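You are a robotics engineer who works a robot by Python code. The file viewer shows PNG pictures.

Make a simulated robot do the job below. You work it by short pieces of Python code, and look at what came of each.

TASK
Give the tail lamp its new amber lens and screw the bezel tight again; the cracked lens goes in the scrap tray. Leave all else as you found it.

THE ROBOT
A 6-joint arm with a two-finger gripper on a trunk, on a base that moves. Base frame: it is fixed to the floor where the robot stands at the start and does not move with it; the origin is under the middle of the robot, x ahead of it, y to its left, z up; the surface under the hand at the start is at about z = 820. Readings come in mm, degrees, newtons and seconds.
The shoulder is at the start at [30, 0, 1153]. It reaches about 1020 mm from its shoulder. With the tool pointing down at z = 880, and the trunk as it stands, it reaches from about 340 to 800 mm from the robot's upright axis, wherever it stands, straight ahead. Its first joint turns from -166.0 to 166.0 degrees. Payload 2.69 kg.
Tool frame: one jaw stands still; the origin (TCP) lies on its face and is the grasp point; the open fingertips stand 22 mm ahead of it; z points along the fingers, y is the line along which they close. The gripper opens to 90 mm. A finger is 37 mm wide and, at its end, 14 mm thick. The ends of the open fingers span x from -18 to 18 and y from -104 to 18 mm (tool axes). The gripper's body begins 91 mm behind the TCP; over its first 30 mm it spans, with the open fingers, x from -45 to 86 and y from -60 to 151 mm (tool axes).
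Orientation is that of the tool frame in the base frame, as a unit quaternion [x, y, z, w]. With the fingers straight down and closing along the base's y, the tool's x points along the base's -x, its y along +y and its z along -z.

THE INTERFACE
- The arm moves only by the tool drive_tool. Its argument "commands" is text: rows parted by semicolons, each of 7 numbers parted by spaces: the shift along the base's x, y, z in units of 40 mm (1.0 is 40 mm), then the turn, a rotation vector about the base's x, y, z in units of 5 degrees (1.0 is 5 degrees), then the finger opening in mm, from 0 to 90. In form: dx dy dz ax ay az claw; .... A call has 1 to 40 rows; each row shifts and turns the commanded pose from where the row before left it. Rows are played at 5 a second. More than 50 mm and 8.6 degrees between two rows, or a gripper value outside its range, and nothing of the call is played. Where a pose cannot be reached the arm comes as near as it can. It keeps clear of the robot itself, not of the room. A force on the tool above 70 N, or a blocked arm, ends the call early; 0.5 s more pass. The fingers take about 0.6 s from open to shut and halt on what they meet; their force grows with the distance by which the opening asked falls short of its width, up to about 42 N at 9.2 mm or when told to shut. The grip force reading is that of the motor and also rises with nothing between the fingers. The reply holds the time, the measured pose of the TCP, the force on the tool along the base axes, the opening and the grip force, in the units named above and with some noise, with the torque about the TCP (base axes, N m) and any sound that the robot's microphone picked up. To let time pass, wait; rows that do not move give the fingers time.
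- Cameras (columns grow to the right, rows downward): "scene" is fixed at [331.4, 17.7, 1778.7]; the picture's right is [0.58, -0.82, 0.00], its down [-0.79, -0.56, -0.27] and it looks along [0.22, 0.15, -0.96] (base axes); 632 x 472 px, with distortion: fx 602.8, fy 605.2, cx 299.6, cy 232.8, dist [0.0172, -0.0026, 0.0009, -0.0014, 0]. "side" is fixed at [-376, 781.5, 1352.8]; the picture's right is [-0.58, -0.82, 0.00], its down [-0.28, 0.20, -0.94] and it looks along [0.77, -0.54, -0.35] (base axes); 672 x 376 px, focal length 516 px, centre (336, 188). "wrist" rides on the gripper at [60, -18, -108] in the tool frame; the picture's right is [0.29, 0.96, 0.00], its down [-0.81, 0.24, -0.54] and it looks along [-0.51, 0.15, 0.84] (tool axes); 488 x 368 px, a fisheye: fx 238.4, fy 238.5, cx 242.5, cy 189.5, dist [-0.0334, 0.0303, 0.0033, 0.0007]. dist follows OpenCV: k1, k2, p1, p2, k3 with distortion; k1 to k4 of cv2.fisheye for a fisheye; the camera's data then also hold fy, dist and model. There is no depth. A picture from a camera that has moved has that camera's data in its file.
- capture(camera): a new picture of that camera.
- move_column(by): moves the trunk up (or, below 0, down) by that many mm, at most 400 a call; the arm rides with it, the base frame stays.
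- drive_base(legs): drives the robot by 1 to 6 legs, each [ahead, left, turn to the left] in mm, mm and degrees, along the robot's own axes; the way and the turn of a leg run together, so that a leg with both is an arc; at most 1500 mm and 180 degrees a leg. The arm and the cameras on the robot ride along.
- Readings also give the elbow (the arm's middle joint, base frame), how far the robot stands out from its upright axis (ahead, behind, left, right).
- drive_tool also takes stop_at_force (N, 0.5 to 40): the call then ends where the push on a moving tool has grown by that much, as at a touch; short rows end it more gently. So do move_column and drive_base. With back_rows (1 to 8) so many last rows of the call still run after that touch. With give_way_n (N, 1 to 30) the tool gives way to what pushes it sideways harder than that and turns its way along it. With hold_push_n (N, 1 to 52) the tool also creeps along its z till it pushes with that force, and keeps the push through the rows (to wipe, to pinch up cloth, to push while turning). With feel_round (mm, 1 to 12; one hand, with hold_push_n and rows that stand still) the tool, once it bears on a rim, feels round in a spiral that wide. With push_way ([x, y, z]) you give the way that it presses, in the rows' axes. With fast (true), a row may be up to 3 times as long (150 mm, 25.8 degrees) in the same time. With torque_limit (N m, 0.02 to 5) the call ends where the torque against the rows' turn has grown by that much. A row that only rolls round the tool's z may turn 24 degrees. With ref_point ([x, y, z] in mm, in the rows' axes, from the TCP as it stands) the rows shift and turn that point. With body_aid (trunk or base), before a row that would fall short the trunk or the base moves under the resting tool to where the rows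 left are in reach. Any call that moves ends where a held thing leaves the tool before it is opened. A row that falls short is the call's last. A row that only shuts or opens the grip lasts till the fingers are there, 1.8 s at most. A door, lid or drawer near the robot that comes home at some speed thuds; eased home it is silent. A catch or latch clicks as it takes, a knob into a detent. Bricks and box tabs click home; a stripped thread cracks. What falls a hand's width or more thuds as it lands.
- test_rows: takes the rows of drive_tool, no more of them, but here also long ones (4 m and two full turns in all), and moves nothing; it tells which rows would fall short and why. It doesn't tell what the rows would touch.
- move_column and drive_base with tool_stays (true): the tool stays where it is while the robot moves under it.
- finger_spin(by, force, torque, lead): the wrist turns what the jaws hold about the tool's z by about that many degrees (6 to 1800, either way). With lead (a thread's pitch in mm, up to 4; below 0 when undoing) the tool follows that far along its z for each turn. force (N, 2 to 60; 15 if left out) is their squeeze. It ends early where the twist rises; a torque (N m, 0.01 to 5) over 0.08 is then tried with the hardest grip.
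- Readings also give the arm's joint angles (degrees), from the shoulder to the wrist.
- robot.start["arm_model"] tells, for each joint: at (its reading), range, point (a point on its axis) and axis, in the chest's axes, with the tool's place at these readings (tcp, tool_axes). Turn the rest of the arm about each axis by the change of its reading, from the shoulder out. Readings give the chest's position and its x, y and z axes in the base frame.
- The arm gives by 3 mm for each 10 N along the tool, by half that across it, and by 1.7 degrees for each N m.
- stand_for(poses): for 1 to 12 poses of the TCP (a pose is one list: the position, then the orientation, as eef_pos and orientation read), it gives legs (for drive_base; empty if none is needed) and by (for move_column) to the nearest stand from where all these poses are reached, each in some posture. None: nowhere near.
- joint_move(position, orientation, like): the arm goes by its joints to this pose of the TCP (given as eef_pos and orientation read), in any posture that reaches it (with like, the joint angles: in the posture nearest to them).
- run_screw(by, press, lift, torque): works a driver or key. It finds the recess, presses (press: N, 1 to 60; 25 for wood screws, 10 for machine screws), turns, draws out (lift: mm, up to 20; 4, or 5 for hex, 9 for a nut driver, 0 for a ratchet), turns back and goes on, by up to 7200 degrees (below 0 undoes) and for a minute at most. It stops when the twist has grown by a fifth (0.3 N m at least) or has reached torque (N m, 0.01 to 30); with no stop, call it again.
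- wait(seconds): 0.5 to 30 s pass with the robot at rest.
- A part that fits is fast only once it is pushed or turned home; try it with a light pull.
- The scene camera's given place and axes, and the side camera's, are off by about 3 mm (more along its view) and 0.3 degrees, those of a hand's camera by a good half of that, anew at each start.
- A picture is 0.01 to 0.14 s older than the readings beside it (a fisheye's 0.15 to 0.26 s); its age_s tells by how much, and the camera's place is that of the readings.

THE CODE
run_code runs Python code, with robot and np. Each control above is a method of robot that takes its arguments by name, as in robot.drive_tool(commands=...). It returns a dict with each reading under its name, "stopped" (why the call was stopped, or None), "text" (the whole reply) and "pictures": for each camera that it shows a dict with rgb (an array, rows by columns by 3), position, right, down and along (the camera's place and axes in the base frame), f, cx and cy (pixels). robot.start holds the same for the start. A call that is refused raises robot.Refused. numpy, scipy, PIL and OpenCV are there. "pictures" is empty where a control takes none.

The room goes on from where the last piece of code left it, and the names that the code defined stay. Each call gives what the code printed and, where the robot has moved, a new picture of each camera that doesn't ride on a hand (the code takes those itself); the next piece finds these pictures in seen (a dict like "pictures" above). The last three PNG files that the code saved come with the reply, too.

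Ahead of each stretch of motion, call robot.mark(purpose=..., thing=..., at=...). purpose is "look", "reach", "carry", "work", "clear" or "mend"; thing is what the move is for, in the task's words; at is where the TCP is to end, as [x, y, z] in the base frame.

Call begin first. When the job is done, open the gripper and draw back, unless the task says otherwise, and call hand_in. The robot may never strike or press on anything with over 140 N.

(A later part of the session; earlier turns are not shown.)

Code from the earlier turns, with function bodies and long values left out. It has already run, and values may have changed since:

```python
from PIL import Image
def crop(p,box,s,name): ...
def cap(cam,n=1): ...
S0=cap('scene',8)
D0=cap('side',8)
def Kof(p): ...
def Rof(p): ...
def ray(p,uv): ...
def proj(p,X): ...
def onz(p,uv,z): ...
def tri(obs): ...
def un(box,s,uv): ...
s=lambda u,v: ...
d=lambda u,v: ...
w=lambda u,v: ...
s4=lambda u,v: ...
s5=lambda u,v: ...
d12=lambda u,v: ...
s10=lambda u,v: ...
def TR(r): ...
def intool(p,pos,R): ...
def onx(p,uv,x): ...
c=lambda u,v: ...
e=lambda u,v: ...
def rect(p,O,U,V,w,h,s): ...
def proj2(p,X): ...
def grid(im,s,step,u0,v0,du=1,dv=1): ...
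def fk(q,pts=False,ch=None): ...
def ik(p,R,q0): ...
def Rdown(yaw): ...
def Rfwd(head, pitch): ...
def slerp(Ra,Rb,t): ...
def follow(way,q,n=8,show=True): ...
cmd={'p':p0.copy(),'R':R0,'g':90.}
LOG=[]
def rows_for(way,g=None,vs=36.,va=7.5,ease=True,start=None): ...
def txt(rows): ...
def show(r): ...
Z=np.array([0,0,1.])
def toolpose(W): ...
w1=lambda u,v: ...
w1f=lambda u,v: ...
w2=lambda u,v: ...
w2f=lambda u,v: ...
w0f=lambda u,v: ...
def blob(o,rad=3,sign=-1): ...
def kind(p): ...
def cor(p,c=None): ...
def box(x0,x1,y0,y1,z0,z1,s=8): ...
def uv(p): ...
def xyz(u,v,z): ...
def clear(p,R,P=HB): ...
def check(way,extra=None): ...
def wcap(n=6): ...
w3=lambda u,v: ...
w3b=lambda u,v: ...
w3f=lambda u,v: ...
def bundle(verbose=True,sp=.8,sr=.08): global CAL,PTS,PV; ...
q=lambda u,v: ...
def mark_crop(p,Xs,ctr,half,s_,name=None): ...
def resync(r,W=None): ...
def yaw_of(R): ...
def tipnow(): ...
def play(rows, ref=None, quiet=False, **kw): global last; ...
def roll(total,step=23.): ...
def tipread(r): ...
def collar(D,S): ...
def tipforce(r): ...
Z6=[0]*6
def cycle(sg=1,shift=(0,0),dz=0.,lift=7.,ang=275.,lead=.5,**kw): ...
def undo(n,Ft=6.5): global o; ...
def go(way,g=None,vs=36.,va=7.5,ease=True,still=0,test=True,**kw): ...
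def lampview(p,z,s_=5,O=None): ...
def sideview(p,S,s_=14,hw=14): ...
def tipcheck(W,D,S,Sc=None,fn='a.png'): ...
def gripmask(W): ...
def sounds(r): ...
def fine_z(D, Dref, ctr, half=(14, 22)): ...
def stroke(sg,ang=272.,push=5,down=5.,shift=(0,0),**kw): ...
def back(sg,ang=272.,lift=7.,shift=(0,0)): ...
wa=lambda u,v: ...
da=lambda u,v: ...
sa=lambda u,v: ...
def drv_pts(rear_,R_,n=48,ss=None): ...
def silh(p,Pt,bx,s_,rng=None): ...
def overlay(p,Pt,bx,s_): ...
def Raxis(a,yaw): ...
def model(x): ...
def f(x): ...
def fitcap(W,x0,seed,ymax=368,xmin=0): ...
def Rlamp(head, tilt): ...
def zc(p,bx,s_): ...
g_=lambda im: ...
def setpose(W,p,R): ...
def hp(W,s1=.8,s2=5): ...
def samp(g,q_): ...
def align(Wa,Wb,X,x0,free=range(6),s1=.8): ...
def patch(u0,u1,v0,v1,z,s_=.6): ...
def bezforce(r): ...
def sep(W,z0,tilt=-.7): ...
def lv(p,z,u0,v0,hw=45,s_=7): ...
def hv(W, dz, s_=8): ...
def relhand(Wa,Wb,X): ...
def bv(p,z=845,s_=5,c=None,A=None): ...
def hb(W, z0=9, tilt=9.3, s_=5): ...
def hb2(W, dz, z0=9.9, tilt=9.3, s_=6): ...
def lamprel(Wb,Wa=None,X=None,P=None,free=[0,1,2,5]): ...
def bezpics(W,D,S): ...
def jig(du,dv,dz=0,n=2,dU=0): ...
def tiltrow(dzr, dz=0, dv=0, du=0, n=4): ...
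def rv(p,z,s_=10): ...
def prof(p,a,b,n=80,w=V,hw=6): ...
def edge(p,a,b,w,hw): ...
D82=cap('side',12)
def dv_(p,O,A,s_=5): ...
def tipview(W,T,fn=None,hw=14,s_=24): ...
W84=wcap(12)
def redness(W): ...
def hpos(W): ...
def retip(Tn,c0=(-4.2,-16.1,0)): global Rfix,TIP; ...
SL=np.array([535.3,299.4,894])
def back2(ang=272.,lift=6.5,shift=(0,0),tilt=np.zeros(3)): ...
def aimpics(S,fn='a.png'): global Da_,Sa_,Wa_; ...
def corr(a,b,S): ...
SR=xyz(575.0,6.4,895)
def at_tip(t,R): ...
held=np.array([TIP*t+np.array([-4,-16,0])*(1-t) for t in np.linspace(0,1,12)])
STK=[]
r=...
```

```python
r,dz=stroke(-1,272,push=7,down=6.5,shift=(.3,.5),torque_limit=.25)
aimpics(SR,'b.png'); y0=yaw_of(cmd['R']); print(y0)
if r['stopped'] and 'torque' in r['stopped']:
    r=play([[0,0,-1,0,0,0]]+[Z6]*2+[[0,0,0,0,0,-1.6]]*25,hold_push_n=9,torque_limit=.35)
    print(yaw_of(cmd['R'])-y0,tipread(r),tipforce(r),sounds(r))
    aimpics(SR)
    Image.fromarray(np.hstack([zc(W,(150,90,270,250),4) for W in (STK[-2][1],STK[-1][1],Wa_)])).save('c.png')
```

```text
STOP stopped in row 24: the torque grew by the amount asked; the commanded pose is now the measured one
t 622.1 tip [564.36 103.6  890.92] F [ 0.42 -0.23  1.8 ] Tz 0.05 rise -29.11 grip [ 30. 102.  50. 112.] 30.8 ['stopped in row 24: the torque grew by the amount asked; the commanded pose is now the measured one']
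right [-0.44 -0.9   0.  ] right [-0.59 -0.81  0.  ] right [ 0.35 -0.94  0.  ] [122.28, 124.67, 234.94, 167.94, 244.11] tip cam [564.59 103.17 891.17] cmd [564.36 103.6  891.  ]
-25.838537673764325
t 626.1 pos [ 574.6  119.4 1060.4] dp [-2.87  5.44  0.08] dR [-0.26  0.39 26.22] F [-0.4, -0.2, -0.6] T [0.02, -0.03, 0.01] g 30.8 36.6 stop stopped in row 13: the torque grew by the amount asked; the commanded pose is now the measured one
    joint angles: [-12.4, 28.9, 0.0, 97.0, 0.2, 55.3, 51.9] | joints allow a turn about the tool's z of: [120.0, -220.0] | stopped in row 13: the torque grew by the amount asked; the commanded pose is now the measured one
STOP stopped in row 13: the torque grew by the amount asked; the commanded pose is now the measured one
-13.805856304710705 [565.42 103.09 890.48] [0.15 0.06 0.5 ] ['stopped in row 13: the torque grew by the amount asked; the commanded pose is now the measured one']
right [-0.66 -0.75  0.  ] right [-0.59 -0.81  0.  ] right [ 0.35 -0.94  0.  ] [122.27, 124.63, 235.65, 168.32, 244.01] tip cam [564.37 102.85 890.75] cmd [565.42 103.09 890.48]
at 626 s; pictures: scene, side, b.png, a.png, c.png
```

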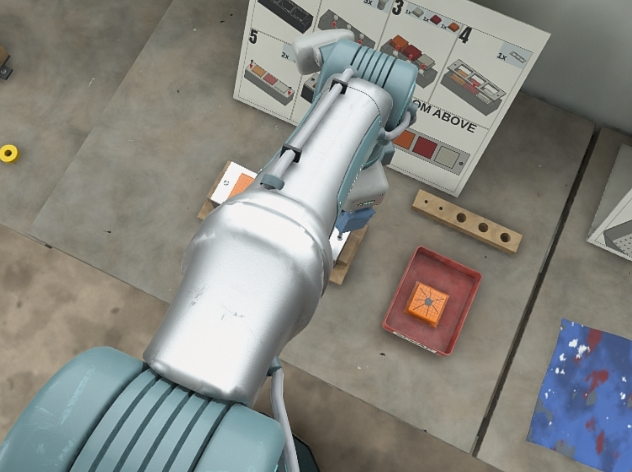

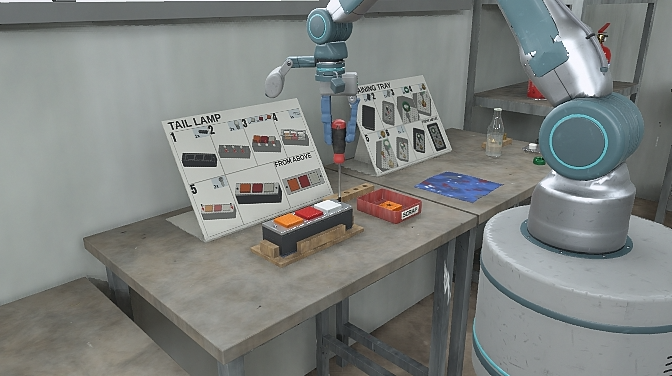

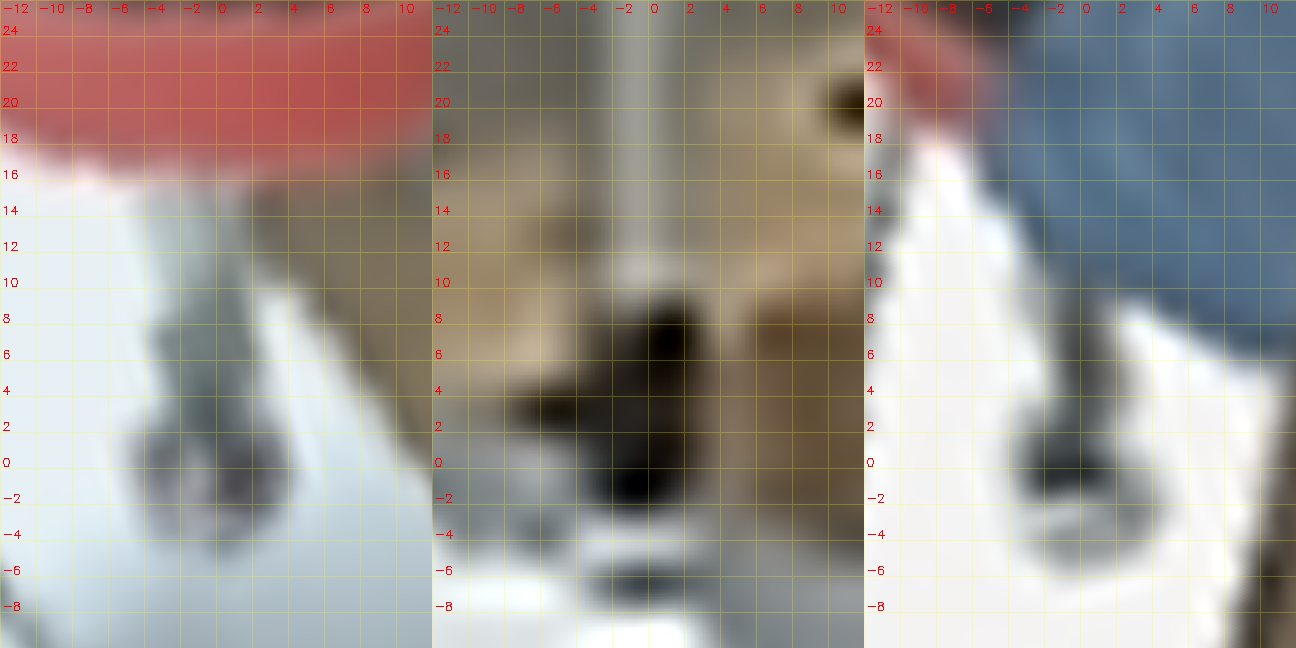

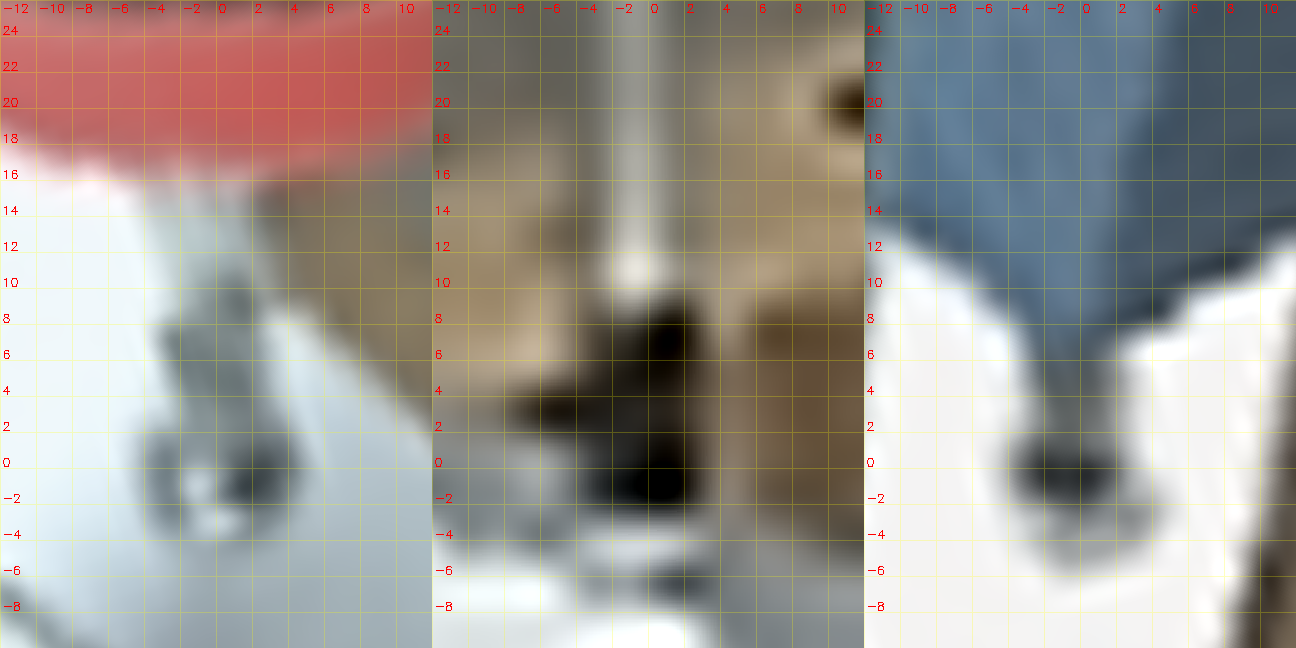

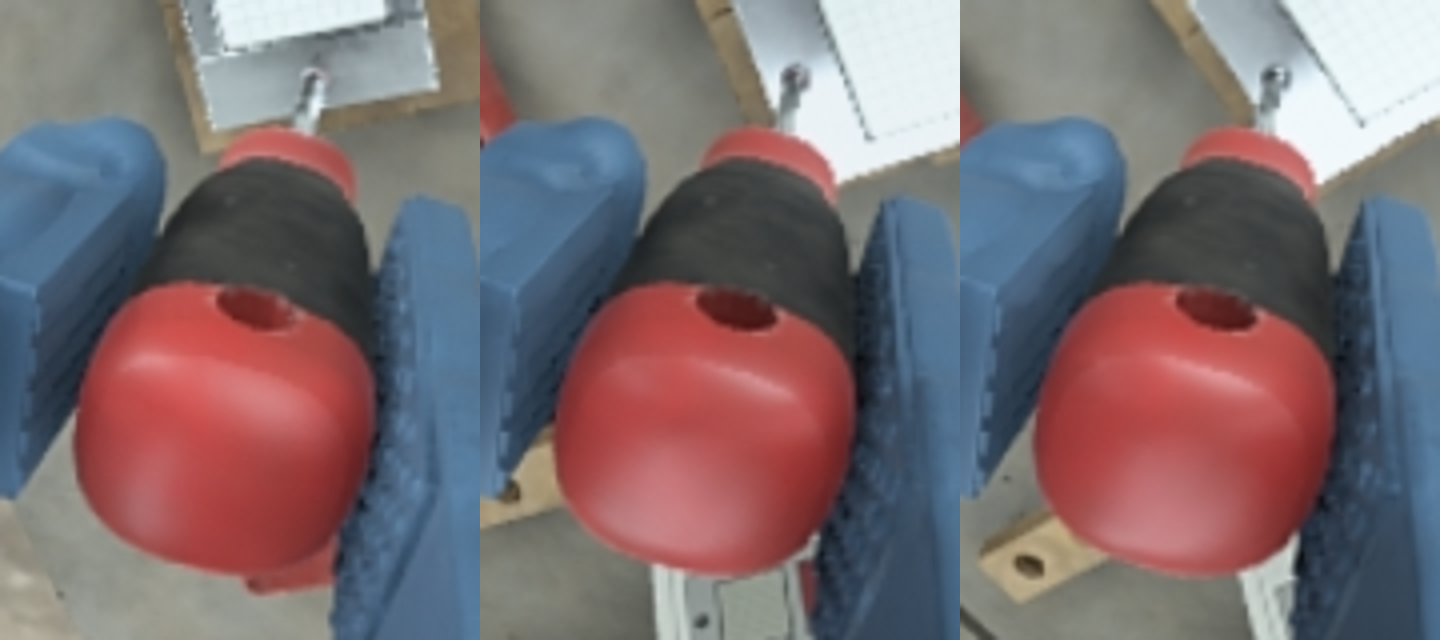

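```python
hd=7.6; A4=np.array([np.cos(np.radians(hd)),np.sin(np.radians(hd)),0]); B4=np.cross(Z,A4)
Rh=Rfwd(hd,3.0); ph=np.array([386.,388,839.5])
robot.mark(purpose="carry",thing="screwdriver",at=ph.round().tolist())
p0=cmd['p'].copy(); R0_=cmd['R']
way=[(p0+Z*18,R0_),([555,165,1105],Rdown(10)),([535,220,1113],Rdown(70)),([515,280,1115],Rdown(125)),([490,335,1105],Rfwd(-35,75)),([430,368,1043],Rfwd(0,45)),(ph+Z*60,Rfwd(hd,6)),(ph+Z*6,Rh)]
check(way,held)
print(len(rows_for(way,None,36.,8.3)[0]))
r=go(way,va=8.3,still=2)
W90=wcap(4); S90=cap('scene',16); D90=cap('side',16)
Image.fromarray(np.vstack([lampview(S0,891),lampview(S90,891)])).save('a.png'); crop(W90,(0,0,488,368),2,'c.png')
```

```text
body {'table': 31, 'lamp': 187, 'fix': 169, 'newlens': 85, 'tray': 286, 'block': 321}
fingers {'table': 5, 'lamp': 108, 'fix': 88, 'newlens': 111, 'tray': 194, 'block': 229}
held {'table': 9, 'lamp': -10, 'fix': 34, 'newlens': 125, 'tray': 115, 'block': 144}
[ 574.  119. 1079.] [-12.  29.   0.  95.   0.  58.  52.] min|q6| 56.0 q7 52.0 52.0
[ 555.  165. 1105.] [-17.  26.   0.  96.   0.  59.   7.] min|q6| 58.0 q7 7.0 46.0
[ 535.  220. 1113.] [-23.  25.   0.  95.   0.  60. -47.] min|q6| 59.0 q7 -47.0 1.0
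[ 515.  280. 1115.] [-30.  26.   0.  93.   0.  61. -95.] min|q6| 60.0 q7 -95.0 -53.0
[ 490.  335. 1105.] [-42.  26.   0.  96. -18.  56. -93.] min|q6| 56.0 q7 -95.0 -93.0
[ 430.  368. 1043.] [-58.  24.   0. 124. -85.  37. -49.] min|q6| 36.0 q7 -91.0 -49.0
[386. 388. 900.] [ -71.   63.    0.  123. -117.   87.    6.] min|q6| 41.0 q7 -35.0 6.0
[386. 388. 846.] [ -71.   73.    0.  116. -117.   91.    9.] min|q6| 88.0 q7 6.0 9.0
37
t 634.0 pos [386.  389.9 845.4] dp [ 0.   1.9 -0.1] dR [-0.15  0.32 -0.3 ] F [-0.5, -0.3, -1.3] T [-0.05, 0.06, 0.02] g 30.8 36.6 stop None
    mean force: [0.23, -0.3, -1.13] | joint angles: [-71.5, 72.5, 0.0, 116.9, -115.9, 90.9, 8.5] | joints allow a turn about the tool's z of: [160.0, -180.0]
tcp(cam) [385.89 388.95 845.67] -cmd [-0.11  0.95  0.17] [-0.2   0.31 -0.34]
at 634 s; pictures: scene, side, a.png, c.png
```

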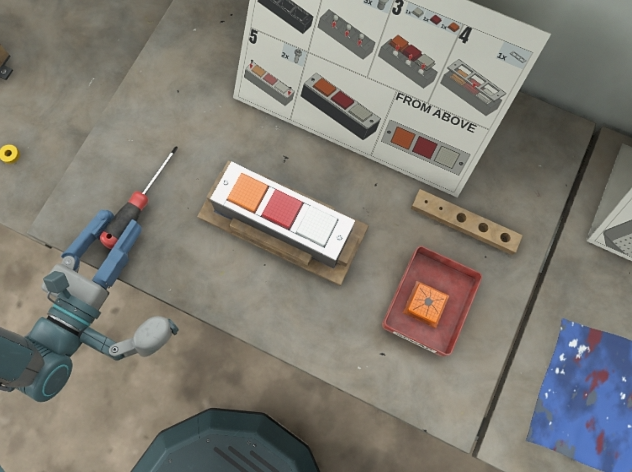

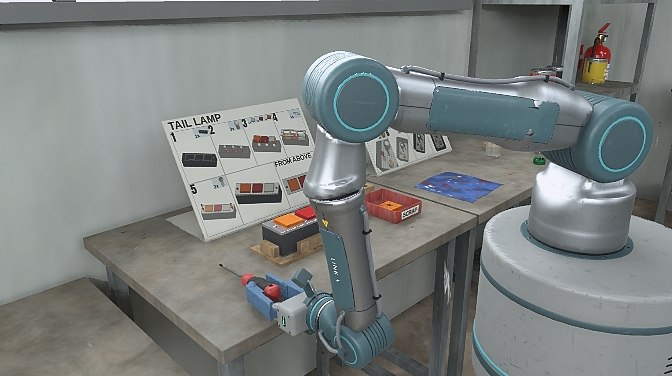

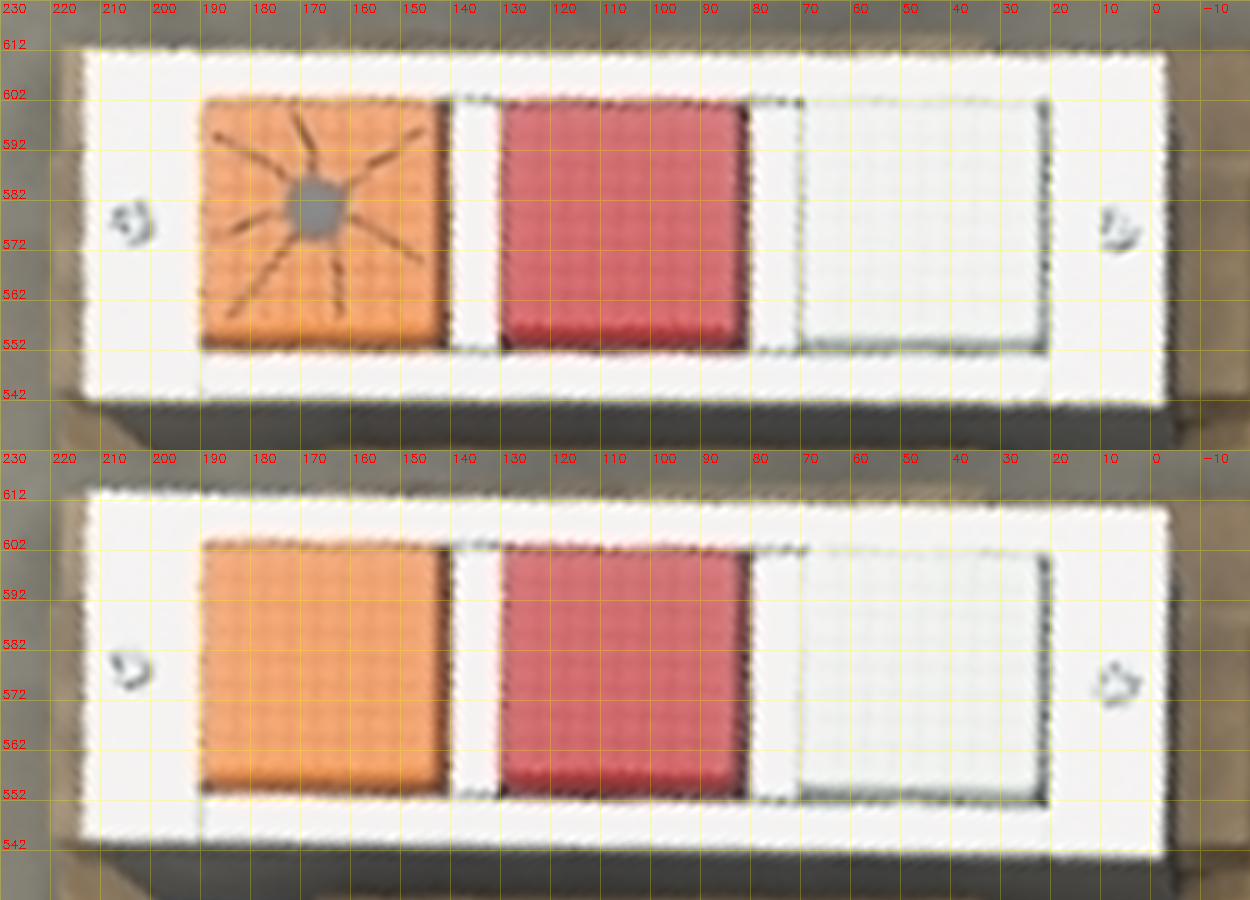

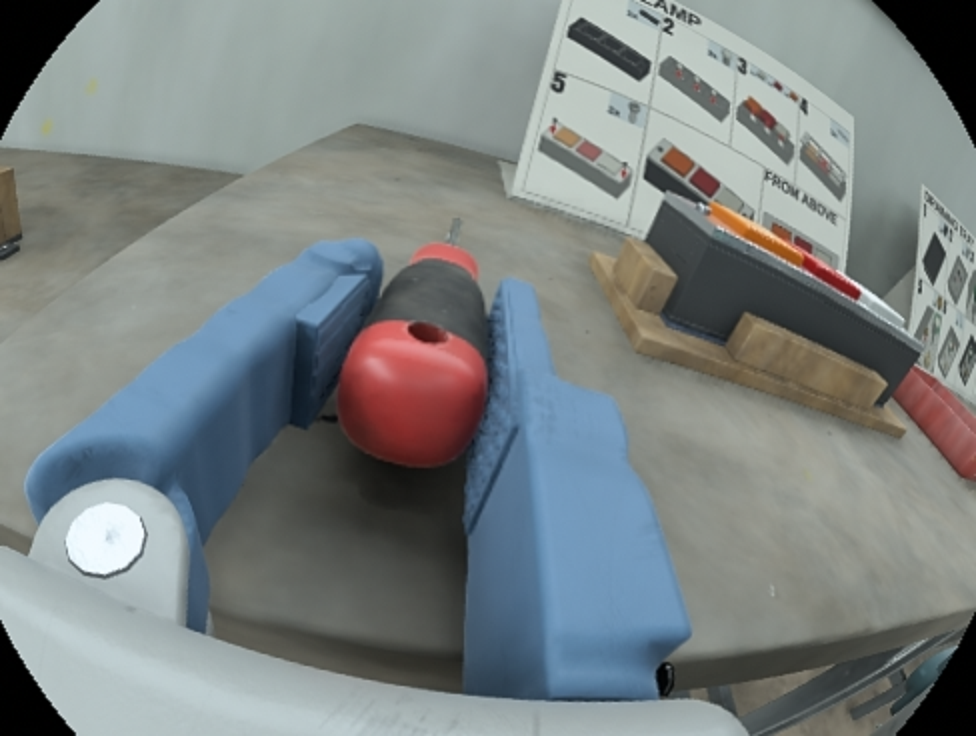

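```python
Image.fromarray(np.vstack([np.hstack([zc(D,(326,190,356,216),16) for D in (D0,D82,D90)]),np.hstack([zc(D,(260,210,290,236),16) for D in (D0,D82,D90)])])).save('a.png')
L=[]
for W in (W84,W90):
    d=SL-cor(W)['position']; h=np.cross(d,Z); h/=np.linalg.norm(h)
    L.append(grid(rect(cor(W),np.r_[536,298.8,905]-h*25,h,-Z,50,30,14),14,2,-25,905,1,-1))
Image.fromarray(np.hstack(L)).save('b.png')
```

```text
at 634 s; pictures: a.png, b.png
```

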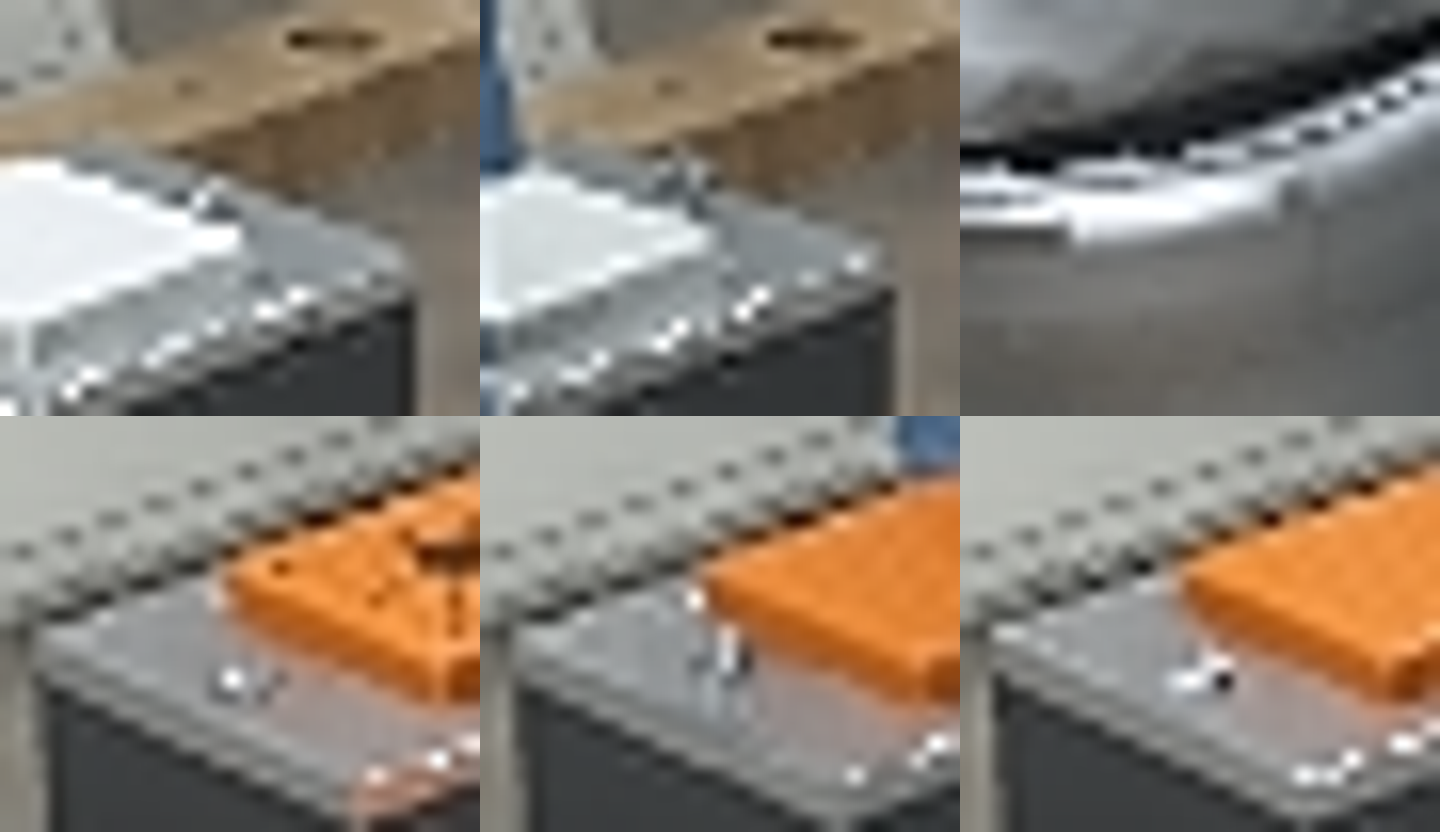

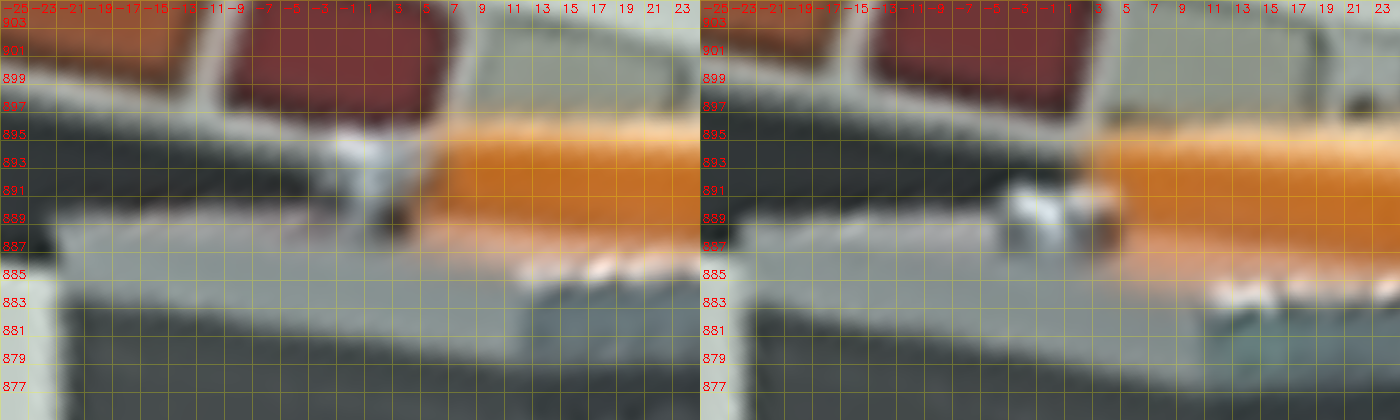

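```python
r=go([(cmd['p']-Z*9,Rh)],vs=2,ease=False,stop_at_force=2.5)
cmd['R']=Rh; p0=cmd['p'].copy()
Rg=Rfwd(hd,35)
pr=p0+A4*4-B4*2.5; pr[2]=852.5
robot.mark(purpose="reach",thing="screwdriver",at=pr.round().tolist())
r=go([(p0-B4*2.5+Z*.5,Rh)],g=42,still=1)
way=[(p0-B4*2.5+A4*1+Z*7,Rfwd(hd,14)),(pr,Rg)]
check(way)
r=go(way,g=42,still=3)
W91=wcap(6); S91=cap('scene',8)
rear7=p0-A4*34.5+B4*15.7; rear7[2]=837; At4=A4*np.cos(.04)-Z*.04
Image.fromarray(np.vstack([dv_(S91,rear7,At4),dv_(W91,rear7,At4)])).save('a.png'); crop(W91,(0,0,488,368),2,'c.png')
print((W91['tcp']-rear7)@A4,(W91['tcp']-rear7)@B4)
```

```text
t 635.6 pos [386.  389.6 838. ] dp [0.  1.6 1.5] dR [-0.13 -0.25 -0.63] F [-0.1, -0.3, 1.7] T [0.06, -0.12, -0.03] g 30.8 36.6 stop stopped in row 5: the force on the tool changed by as much as was asked; the commanded pose now lies on the row's line, as far along as the tool got
    joint angles: [-71.7, 73.8, 0.0, 115.8, -115.4, 91.5, 8.7] | joints allow a turn about the tool's z of: [160.0, -180.0] | stopped in row 5: the force on the tool changed by as much as was asked; the commanded pose now lies on the row's line, as far along as the tool got
t 636.2 pos [384.5 386.6 841.1] dp [-1.83 -0.52  2.6 ] dR [-0.38  0.14 -0.05] F [-0.5, -0.2, 0.3] T [0.0, 0.01, 0.0] g 41.5 0.1 stop None
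    joint angles: [-71.5, 73.4, 0.0, 117.0, -116.2, 91.5, 9.1] | joints allow a turn about the tool's z of: [160.0, -180.0]
body {'table': 31, 'lamp': 149, 'fix': 150, 'newlens': 85, 'tray': 279, 'block': 377}
fingers {'table': -2, 'lamp': 109, 'fix': 82, 'newlens': 110, 'tray': 402, 'block': 430}
[387. 387. 845.] [ -70.   67.    0.  121. -119.   79.    7.] min|q6| 79.0 q7 7.0 9.0
[390. 388. 852.] [ -65.   54.    0.  125. -122.   54.   -1.] min|q6| 54.0 q7 -1.0 6.0
t 638.2 pos [389.4 387.  854.9] dp [-0.9  -0.65  2.4 ] dR [-0.36 -0.31 -0.17] F [0.4, 0.2, 0.3] T [0.0, 0.0, 0.0] g 41.5 0.1 stop None
    mean force: [-0.47, 0.25, -0.02] | joint angles: [-65.5, 52.9, 0.0, 125.9, -121.1, 54.6, -1.6] | joints allow a turn about the tool's z of: [170.0, -170.0]
tcp(cam) [389.43 386.56 855.06] -cmd [-0.87 -1.09  2.56] [-0.26 -0.2  -0.14]
37.49455957739896 -19.1694107849431
at 638 s; pictures: scene, side, a.png, c.png
```

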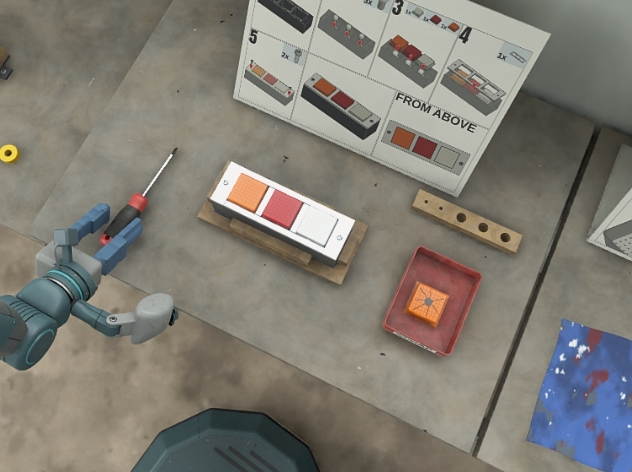

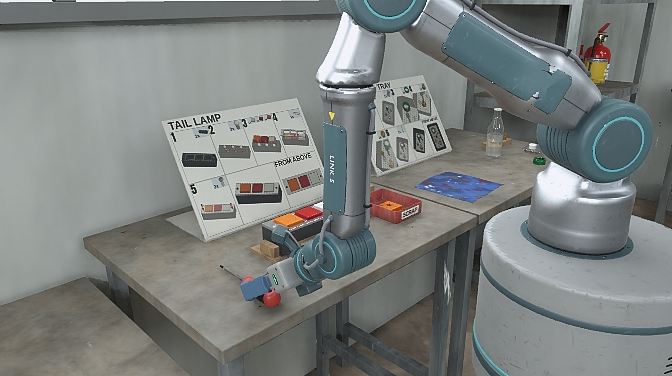

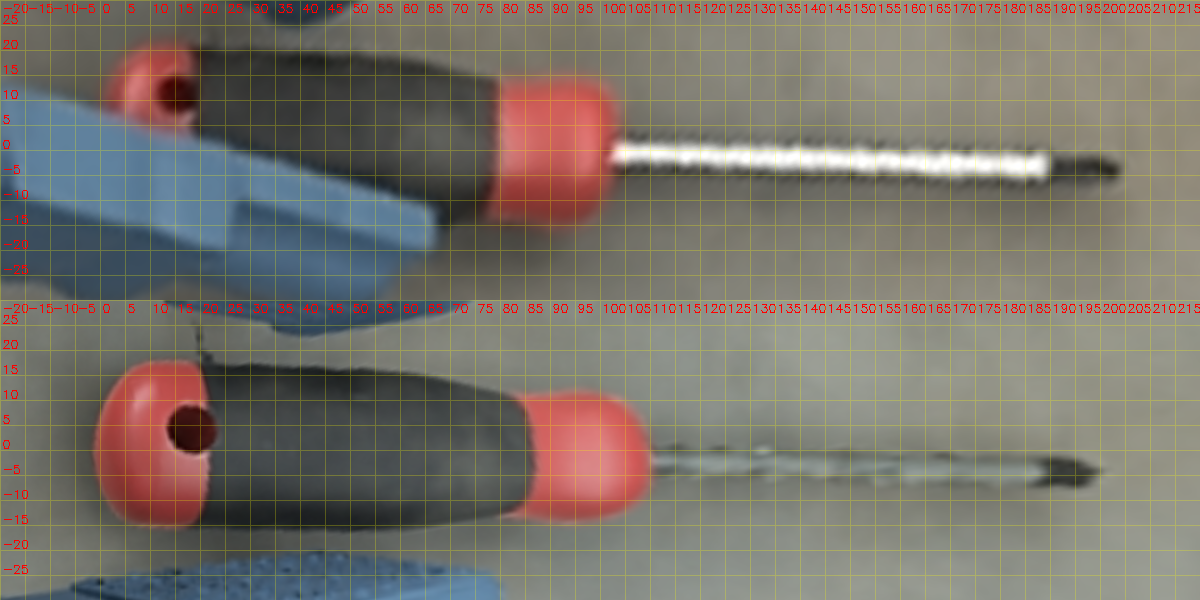

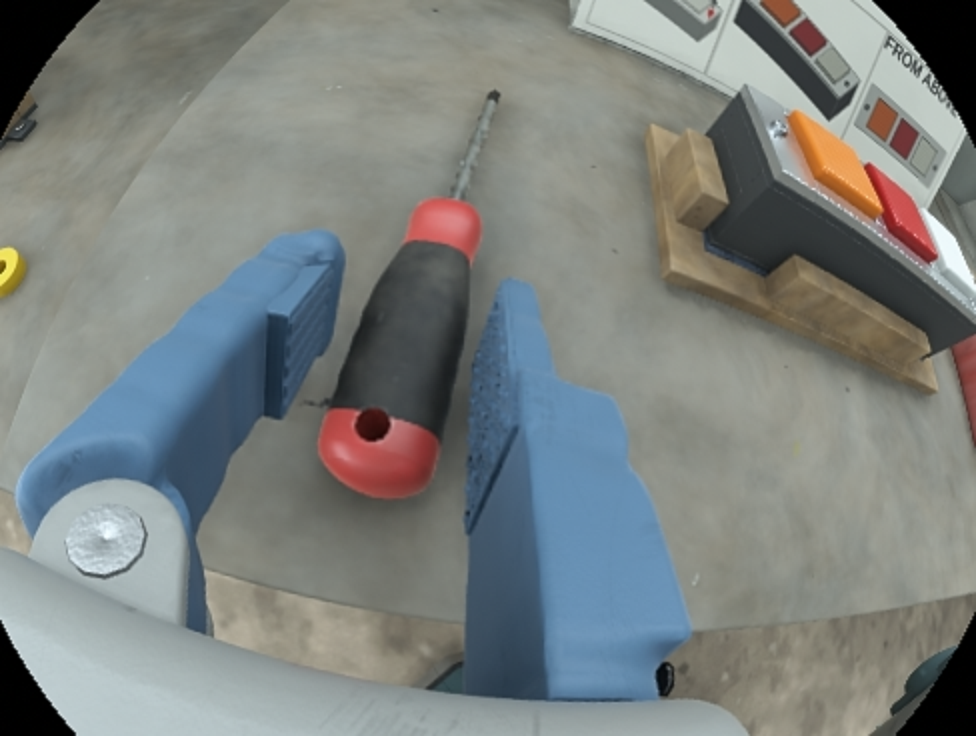

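```python
Rg=Rfwd(6.4,35)
p1=cmd['p']+B4*2.6-Z*2.0
r=go([(p1,Rg)],g=42)
r=go([(p1,Rg)],g=24,still=3)
pg2=np.array([546,411.7,850.5]); Rg2=Rfwd(7.6,35)
way=[(p1+Z*14+A4*4,Rg),(pg2+Z*16-A4*12,Rg2),(pg2+Z*5,Rg2)]
check(way+[(pg2,Rg2)])
W92=wcap(3); crop(W92,(0,0,488,368),2,'c.png')
```

```text
t 638.8 pos [388.1 390.3 851.8] dp [-1.85  0.07  1.3 ] dR [-0.41 -0.15  0.11] F [-0.2, -0.3, -0.9] T [0.03, 0.01, -0.02] g 41.5 0.1 stop None
    joint angles: [-66.0, 53.3, 0.0, 124.9, -119.1, 54.3, -2.2] | joints allow a turn about the tool's z of: [170.0, -170.0]
t 640.1 pos [388.5 389.9 852.2] dp [-1.45 -0.33  1.7 ] dR [-0.26  0.11 -0.2 ] F [1.6, -1.3, 2.6] T [0.03, 0.0, -0.03] g 32.0 34.9 stop None
    mean force: [0.6, -1.03, 1.48] | joint angles: [-65.9, 53.2, 0.0, 124.9, -119.2, 54.1, -2.2] | joints allow a turn about the tool's z of: [170.0, -170.0]
body {'table': 43, 'lamp': 11, 'fix': 20, 'newlens': 24, 'tray': 252, 'block': 272}
fingers {'table': 2, 'lamp': 75, 'fix': 56, 'newlens': 112, 'tray': 396, 'block': 376}
[394. 391. 864.] [ -65.   52.    0.  124. -119.   53.   -4.] min|q6| 53.0 q7 -4.0 -2.0
[534. 410. 866.] [ -51.   55.    0.  109. -127.   44.  -15.] min|q6| 44.0 q7 -15.0 -5.0
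[546. 412. 856.] [ -50.   57.    0.  107. -127.   44.  -16.] min|q6| 44.0 q7 -16.0 -15.0
[546. 412. 850.] [ -50.   58.    0.  106. -128.   44.  -15.] min|q6| 44.0 q7 -16.0 -15.0
tcp(cam) [388.53 388.99 855.47] -cmd [-1.42 -1.24  4.97] [-0.23  0.09 -0.1 ]
at 640 s; pictures: scene, side, c.png
```

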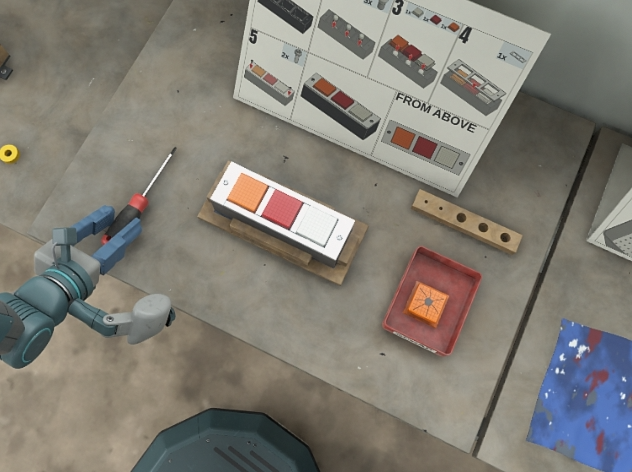

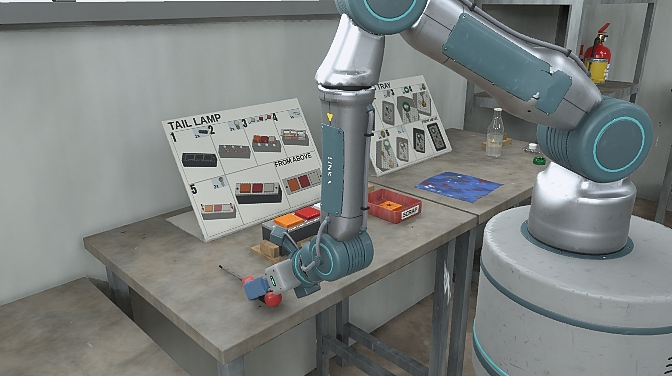

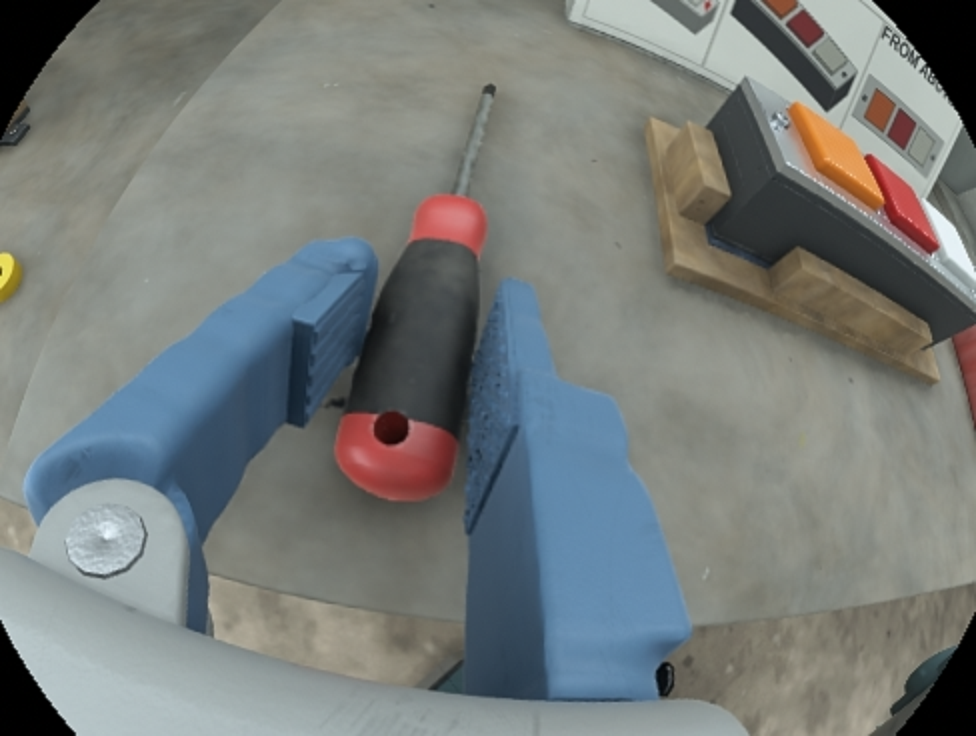

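```python
pg2=pg2-A4*5
robot.mark(purpose="carry",thing="screwdriver",at=pg2.round().tolist())
way=[(p1+Z*14+A4*4,Rg),(pg2+Z*16-A4*14,Rg2),(pg2+Z*6,Rg2)]
r=go(way,vs=24)
r=go([(cmd['p']-Z*9,Rg2)],vs=2,ease=False,stop_at_force=2.5)
W93=wcap(3); crop(W93,(0,0,488,368),2,'c.png')
```

```text
t 642.2 pos [538.8 409.8 859.7] dp [-2.24 -1.24  3.2 ] dR [-0.29  0.21 -0.12] F [-0.3, 0.1, 0.1] T [0.0, 0.07, 0.01] g 32.0 35.5 stop None
    joint angles: [-50.6, 55.6, 0.0, 109.0, -126.9, 44.7, -15.2] | joints allow a turn about the tool's z of: [180.0, -150.0]
t 643.9 pos [540.8 411.5 853.3] dp [-0.24  0.46  5.8 ] dR [-0.23  0.11 -0.22] F [0.0, 0.1, -0.8] T [-0.01, 0.05, 0.0] g 32.0 35.6 stop stopped in row 5: the force on the tool changed by as much as was asked; the commanded pose now lies on the row's line, as far along as the tool got
    joint angles: [-50.6, 56.6, 0.0, 108.3, -127.1, 44.9, -14.9] | joints allow a turn about the tool's z of: [180.0, -150.0] | stopped in row 5: the force on the tool changed by as much as was asked; the commanded pose now lies on the row's line, as far along as the tool got
tcp(cam) [539.37 409.73 853.52] -cmd [-1.43 -1.77  0.22] [ 0.06  0.01 -0.04]
at 644 s; pictures: scene, side, c.png
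```

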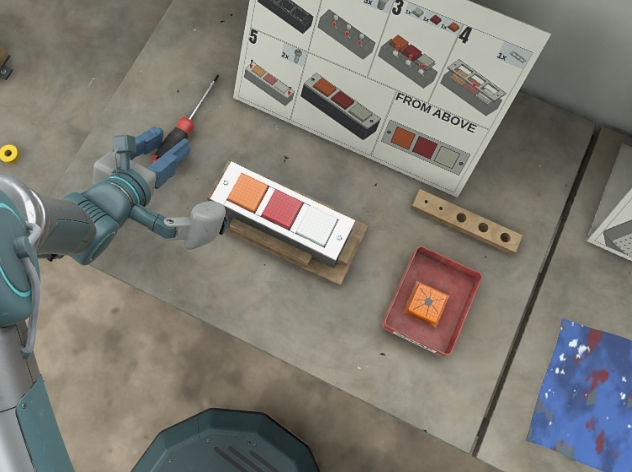

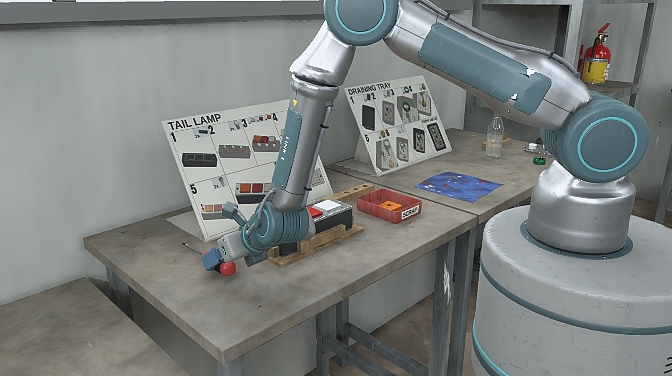

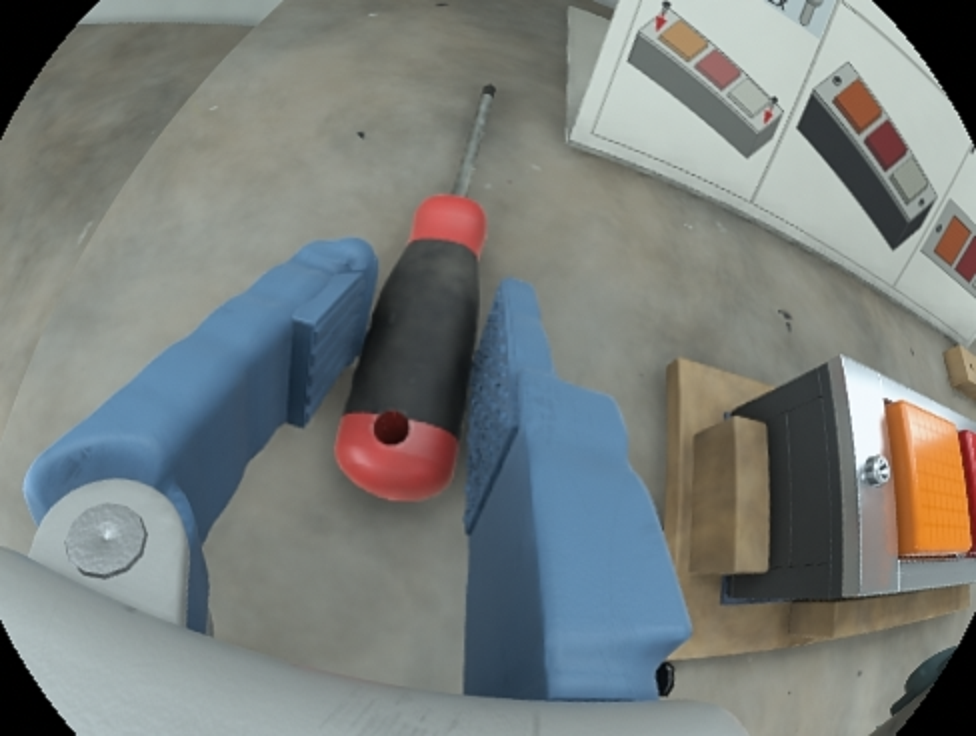

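```python
cmd['R']=Rg2; p0=cmd['p'].copy()
pe=p0-A4*120+Z*170
robot.mark(purpose="clear",thing="screwdriver",at=pe.round().tolist())
r=go([(p0-B4*2-Z*1,Rg2)],g=48,still=1)
way=[(p0-B4*3-A4*22+Z*30,Rg2,48),(pe,Rfwd(7.6,40),70)]
check(way)
r=go(way,still=2)
SF=cap('scene',12); DF=cap('side',16); WF=wcap(6)
Image.fromarray(np.vstack([np.hstack([S0['rgb'],SF['rgb']]),np.hstack([D0['rgb'][:,:632],DF['rgb'][:,:632]])])).save('a.png')
Image.fromarray(np.vstack([zc(D,(245,180,385,268),7) for D in (D0,DF)])).save('b.png')
r0=np.array([506,425.2,837]); Image.fromarray(np.vstack([dv_(S0,r0,At4),dv_(SF,r0,At4)])).save('c.png')
print([s_ for x in LOG[-70:] for s_ in sounds(x) if 'stopped' not in s_])
```

```text
t 644.5 pos [540.4 407.4 851.4] dp [-0.66 -2.12 -0.9 ] dR [-0.33  0.1  -0.27] F [-0.3, -0.3, 0.4] T [0.0, -0.01, 0.04] g 48.0 0.1 stop None
    joint angles: [-50.4, 56.6, 0.0, 108.6, -127.5, 45.0, -14.5] | joints allow a turn about the tool's z of: [180.0, -150.0]
body {'table': 45, 'lamp': 17, 'fix': 25, 'newlens': 26, 'tray': 250, 'block': 274}
fingers {'table': 4, 'lamp': 74, 'fix': 55, 'newlens': 117, 'tray': 395, 'block': 376}
[519. 406. 883.] [ -52.   52.    0.  112. -126.   45.  -15.] min|q6| 45.0 q7 -15.0 -15.0
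[ 422.  396. 1023.] [ -60.   28.    0.  125. -102.   38.  -35.] min|q6| 38.0 q7 -35.0 -16.0
t 646.4 pos [ 421.4  395.2 1021.2] dp [-0.45 -0.43 -2.1 ] dR [-0.16  0.09  0.05] F [-0.8, 0.6, -0.1] T [0.0, 0.01, 0.0] g 70.1 0.0 stop None
    mean force: [-0.02, -0.28, 0.21] | joint angles: [-60.5, 27.5, 0.0, 126.0, -101.5, 38.7, -35.0] | joints allow a turn about the tool's z of: [200.0, -130.0]

Python died in this piece (out of memory, or a crash in a library). The names are as they were before it; the robot is as its last call left it.
at 646 s; pictures: scene, side
```

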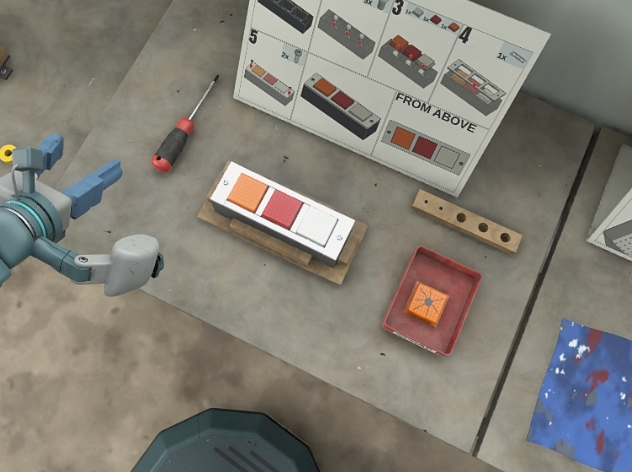

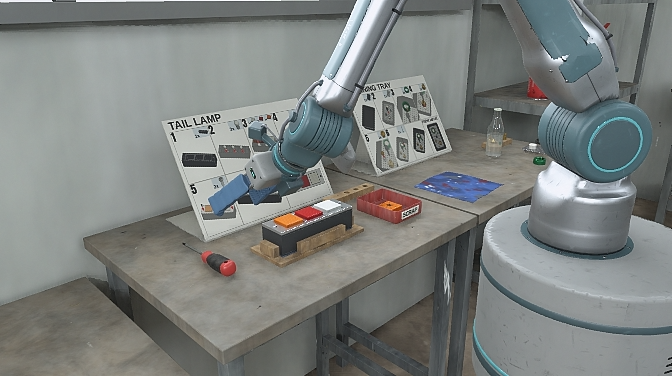

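```python
import gc
for k_,v_ in list(globals().items()):
    if isinstance(v_,dict) and 'ims' in v_ and 'rgb' in v_: v_.pop('ims')
STK=[]; gc.collect()
SF=cap('scene',4); DF=cap('side',6); SF.pop('ims'); DF.pop('ims')
Image.fromarray(np.vstack([np.hstack([S0['rgb'],SF['rgb']]),np.hstack([D0['rgb'][:,:632],DF['rgb'][:,:632]])])).save('a.png')
Image.fromarray(np.vstack([zc(D,(245,180,385,268),7) for D in (D0,DF)])).save('b.png')
r0=np.array([506,425.2,837]); Image.fromarray(np.vstack([dv_(S0,r0,At4),dv_(SF,r0,At4)])).save('c.png')
print([(x['t'],s_) for x in LOG for s_ in sounds(x) if 'stopped' not in s_])
```

```text
[(127.8, 'out of reach, approached as far as the arm can: row 11 (row 11: joint 6 at its end (1 is at the shoulder); short by 13.0 mm and 8.0 degrees)')]
at 646 s; pictures: a.png, b.png, c.png
```

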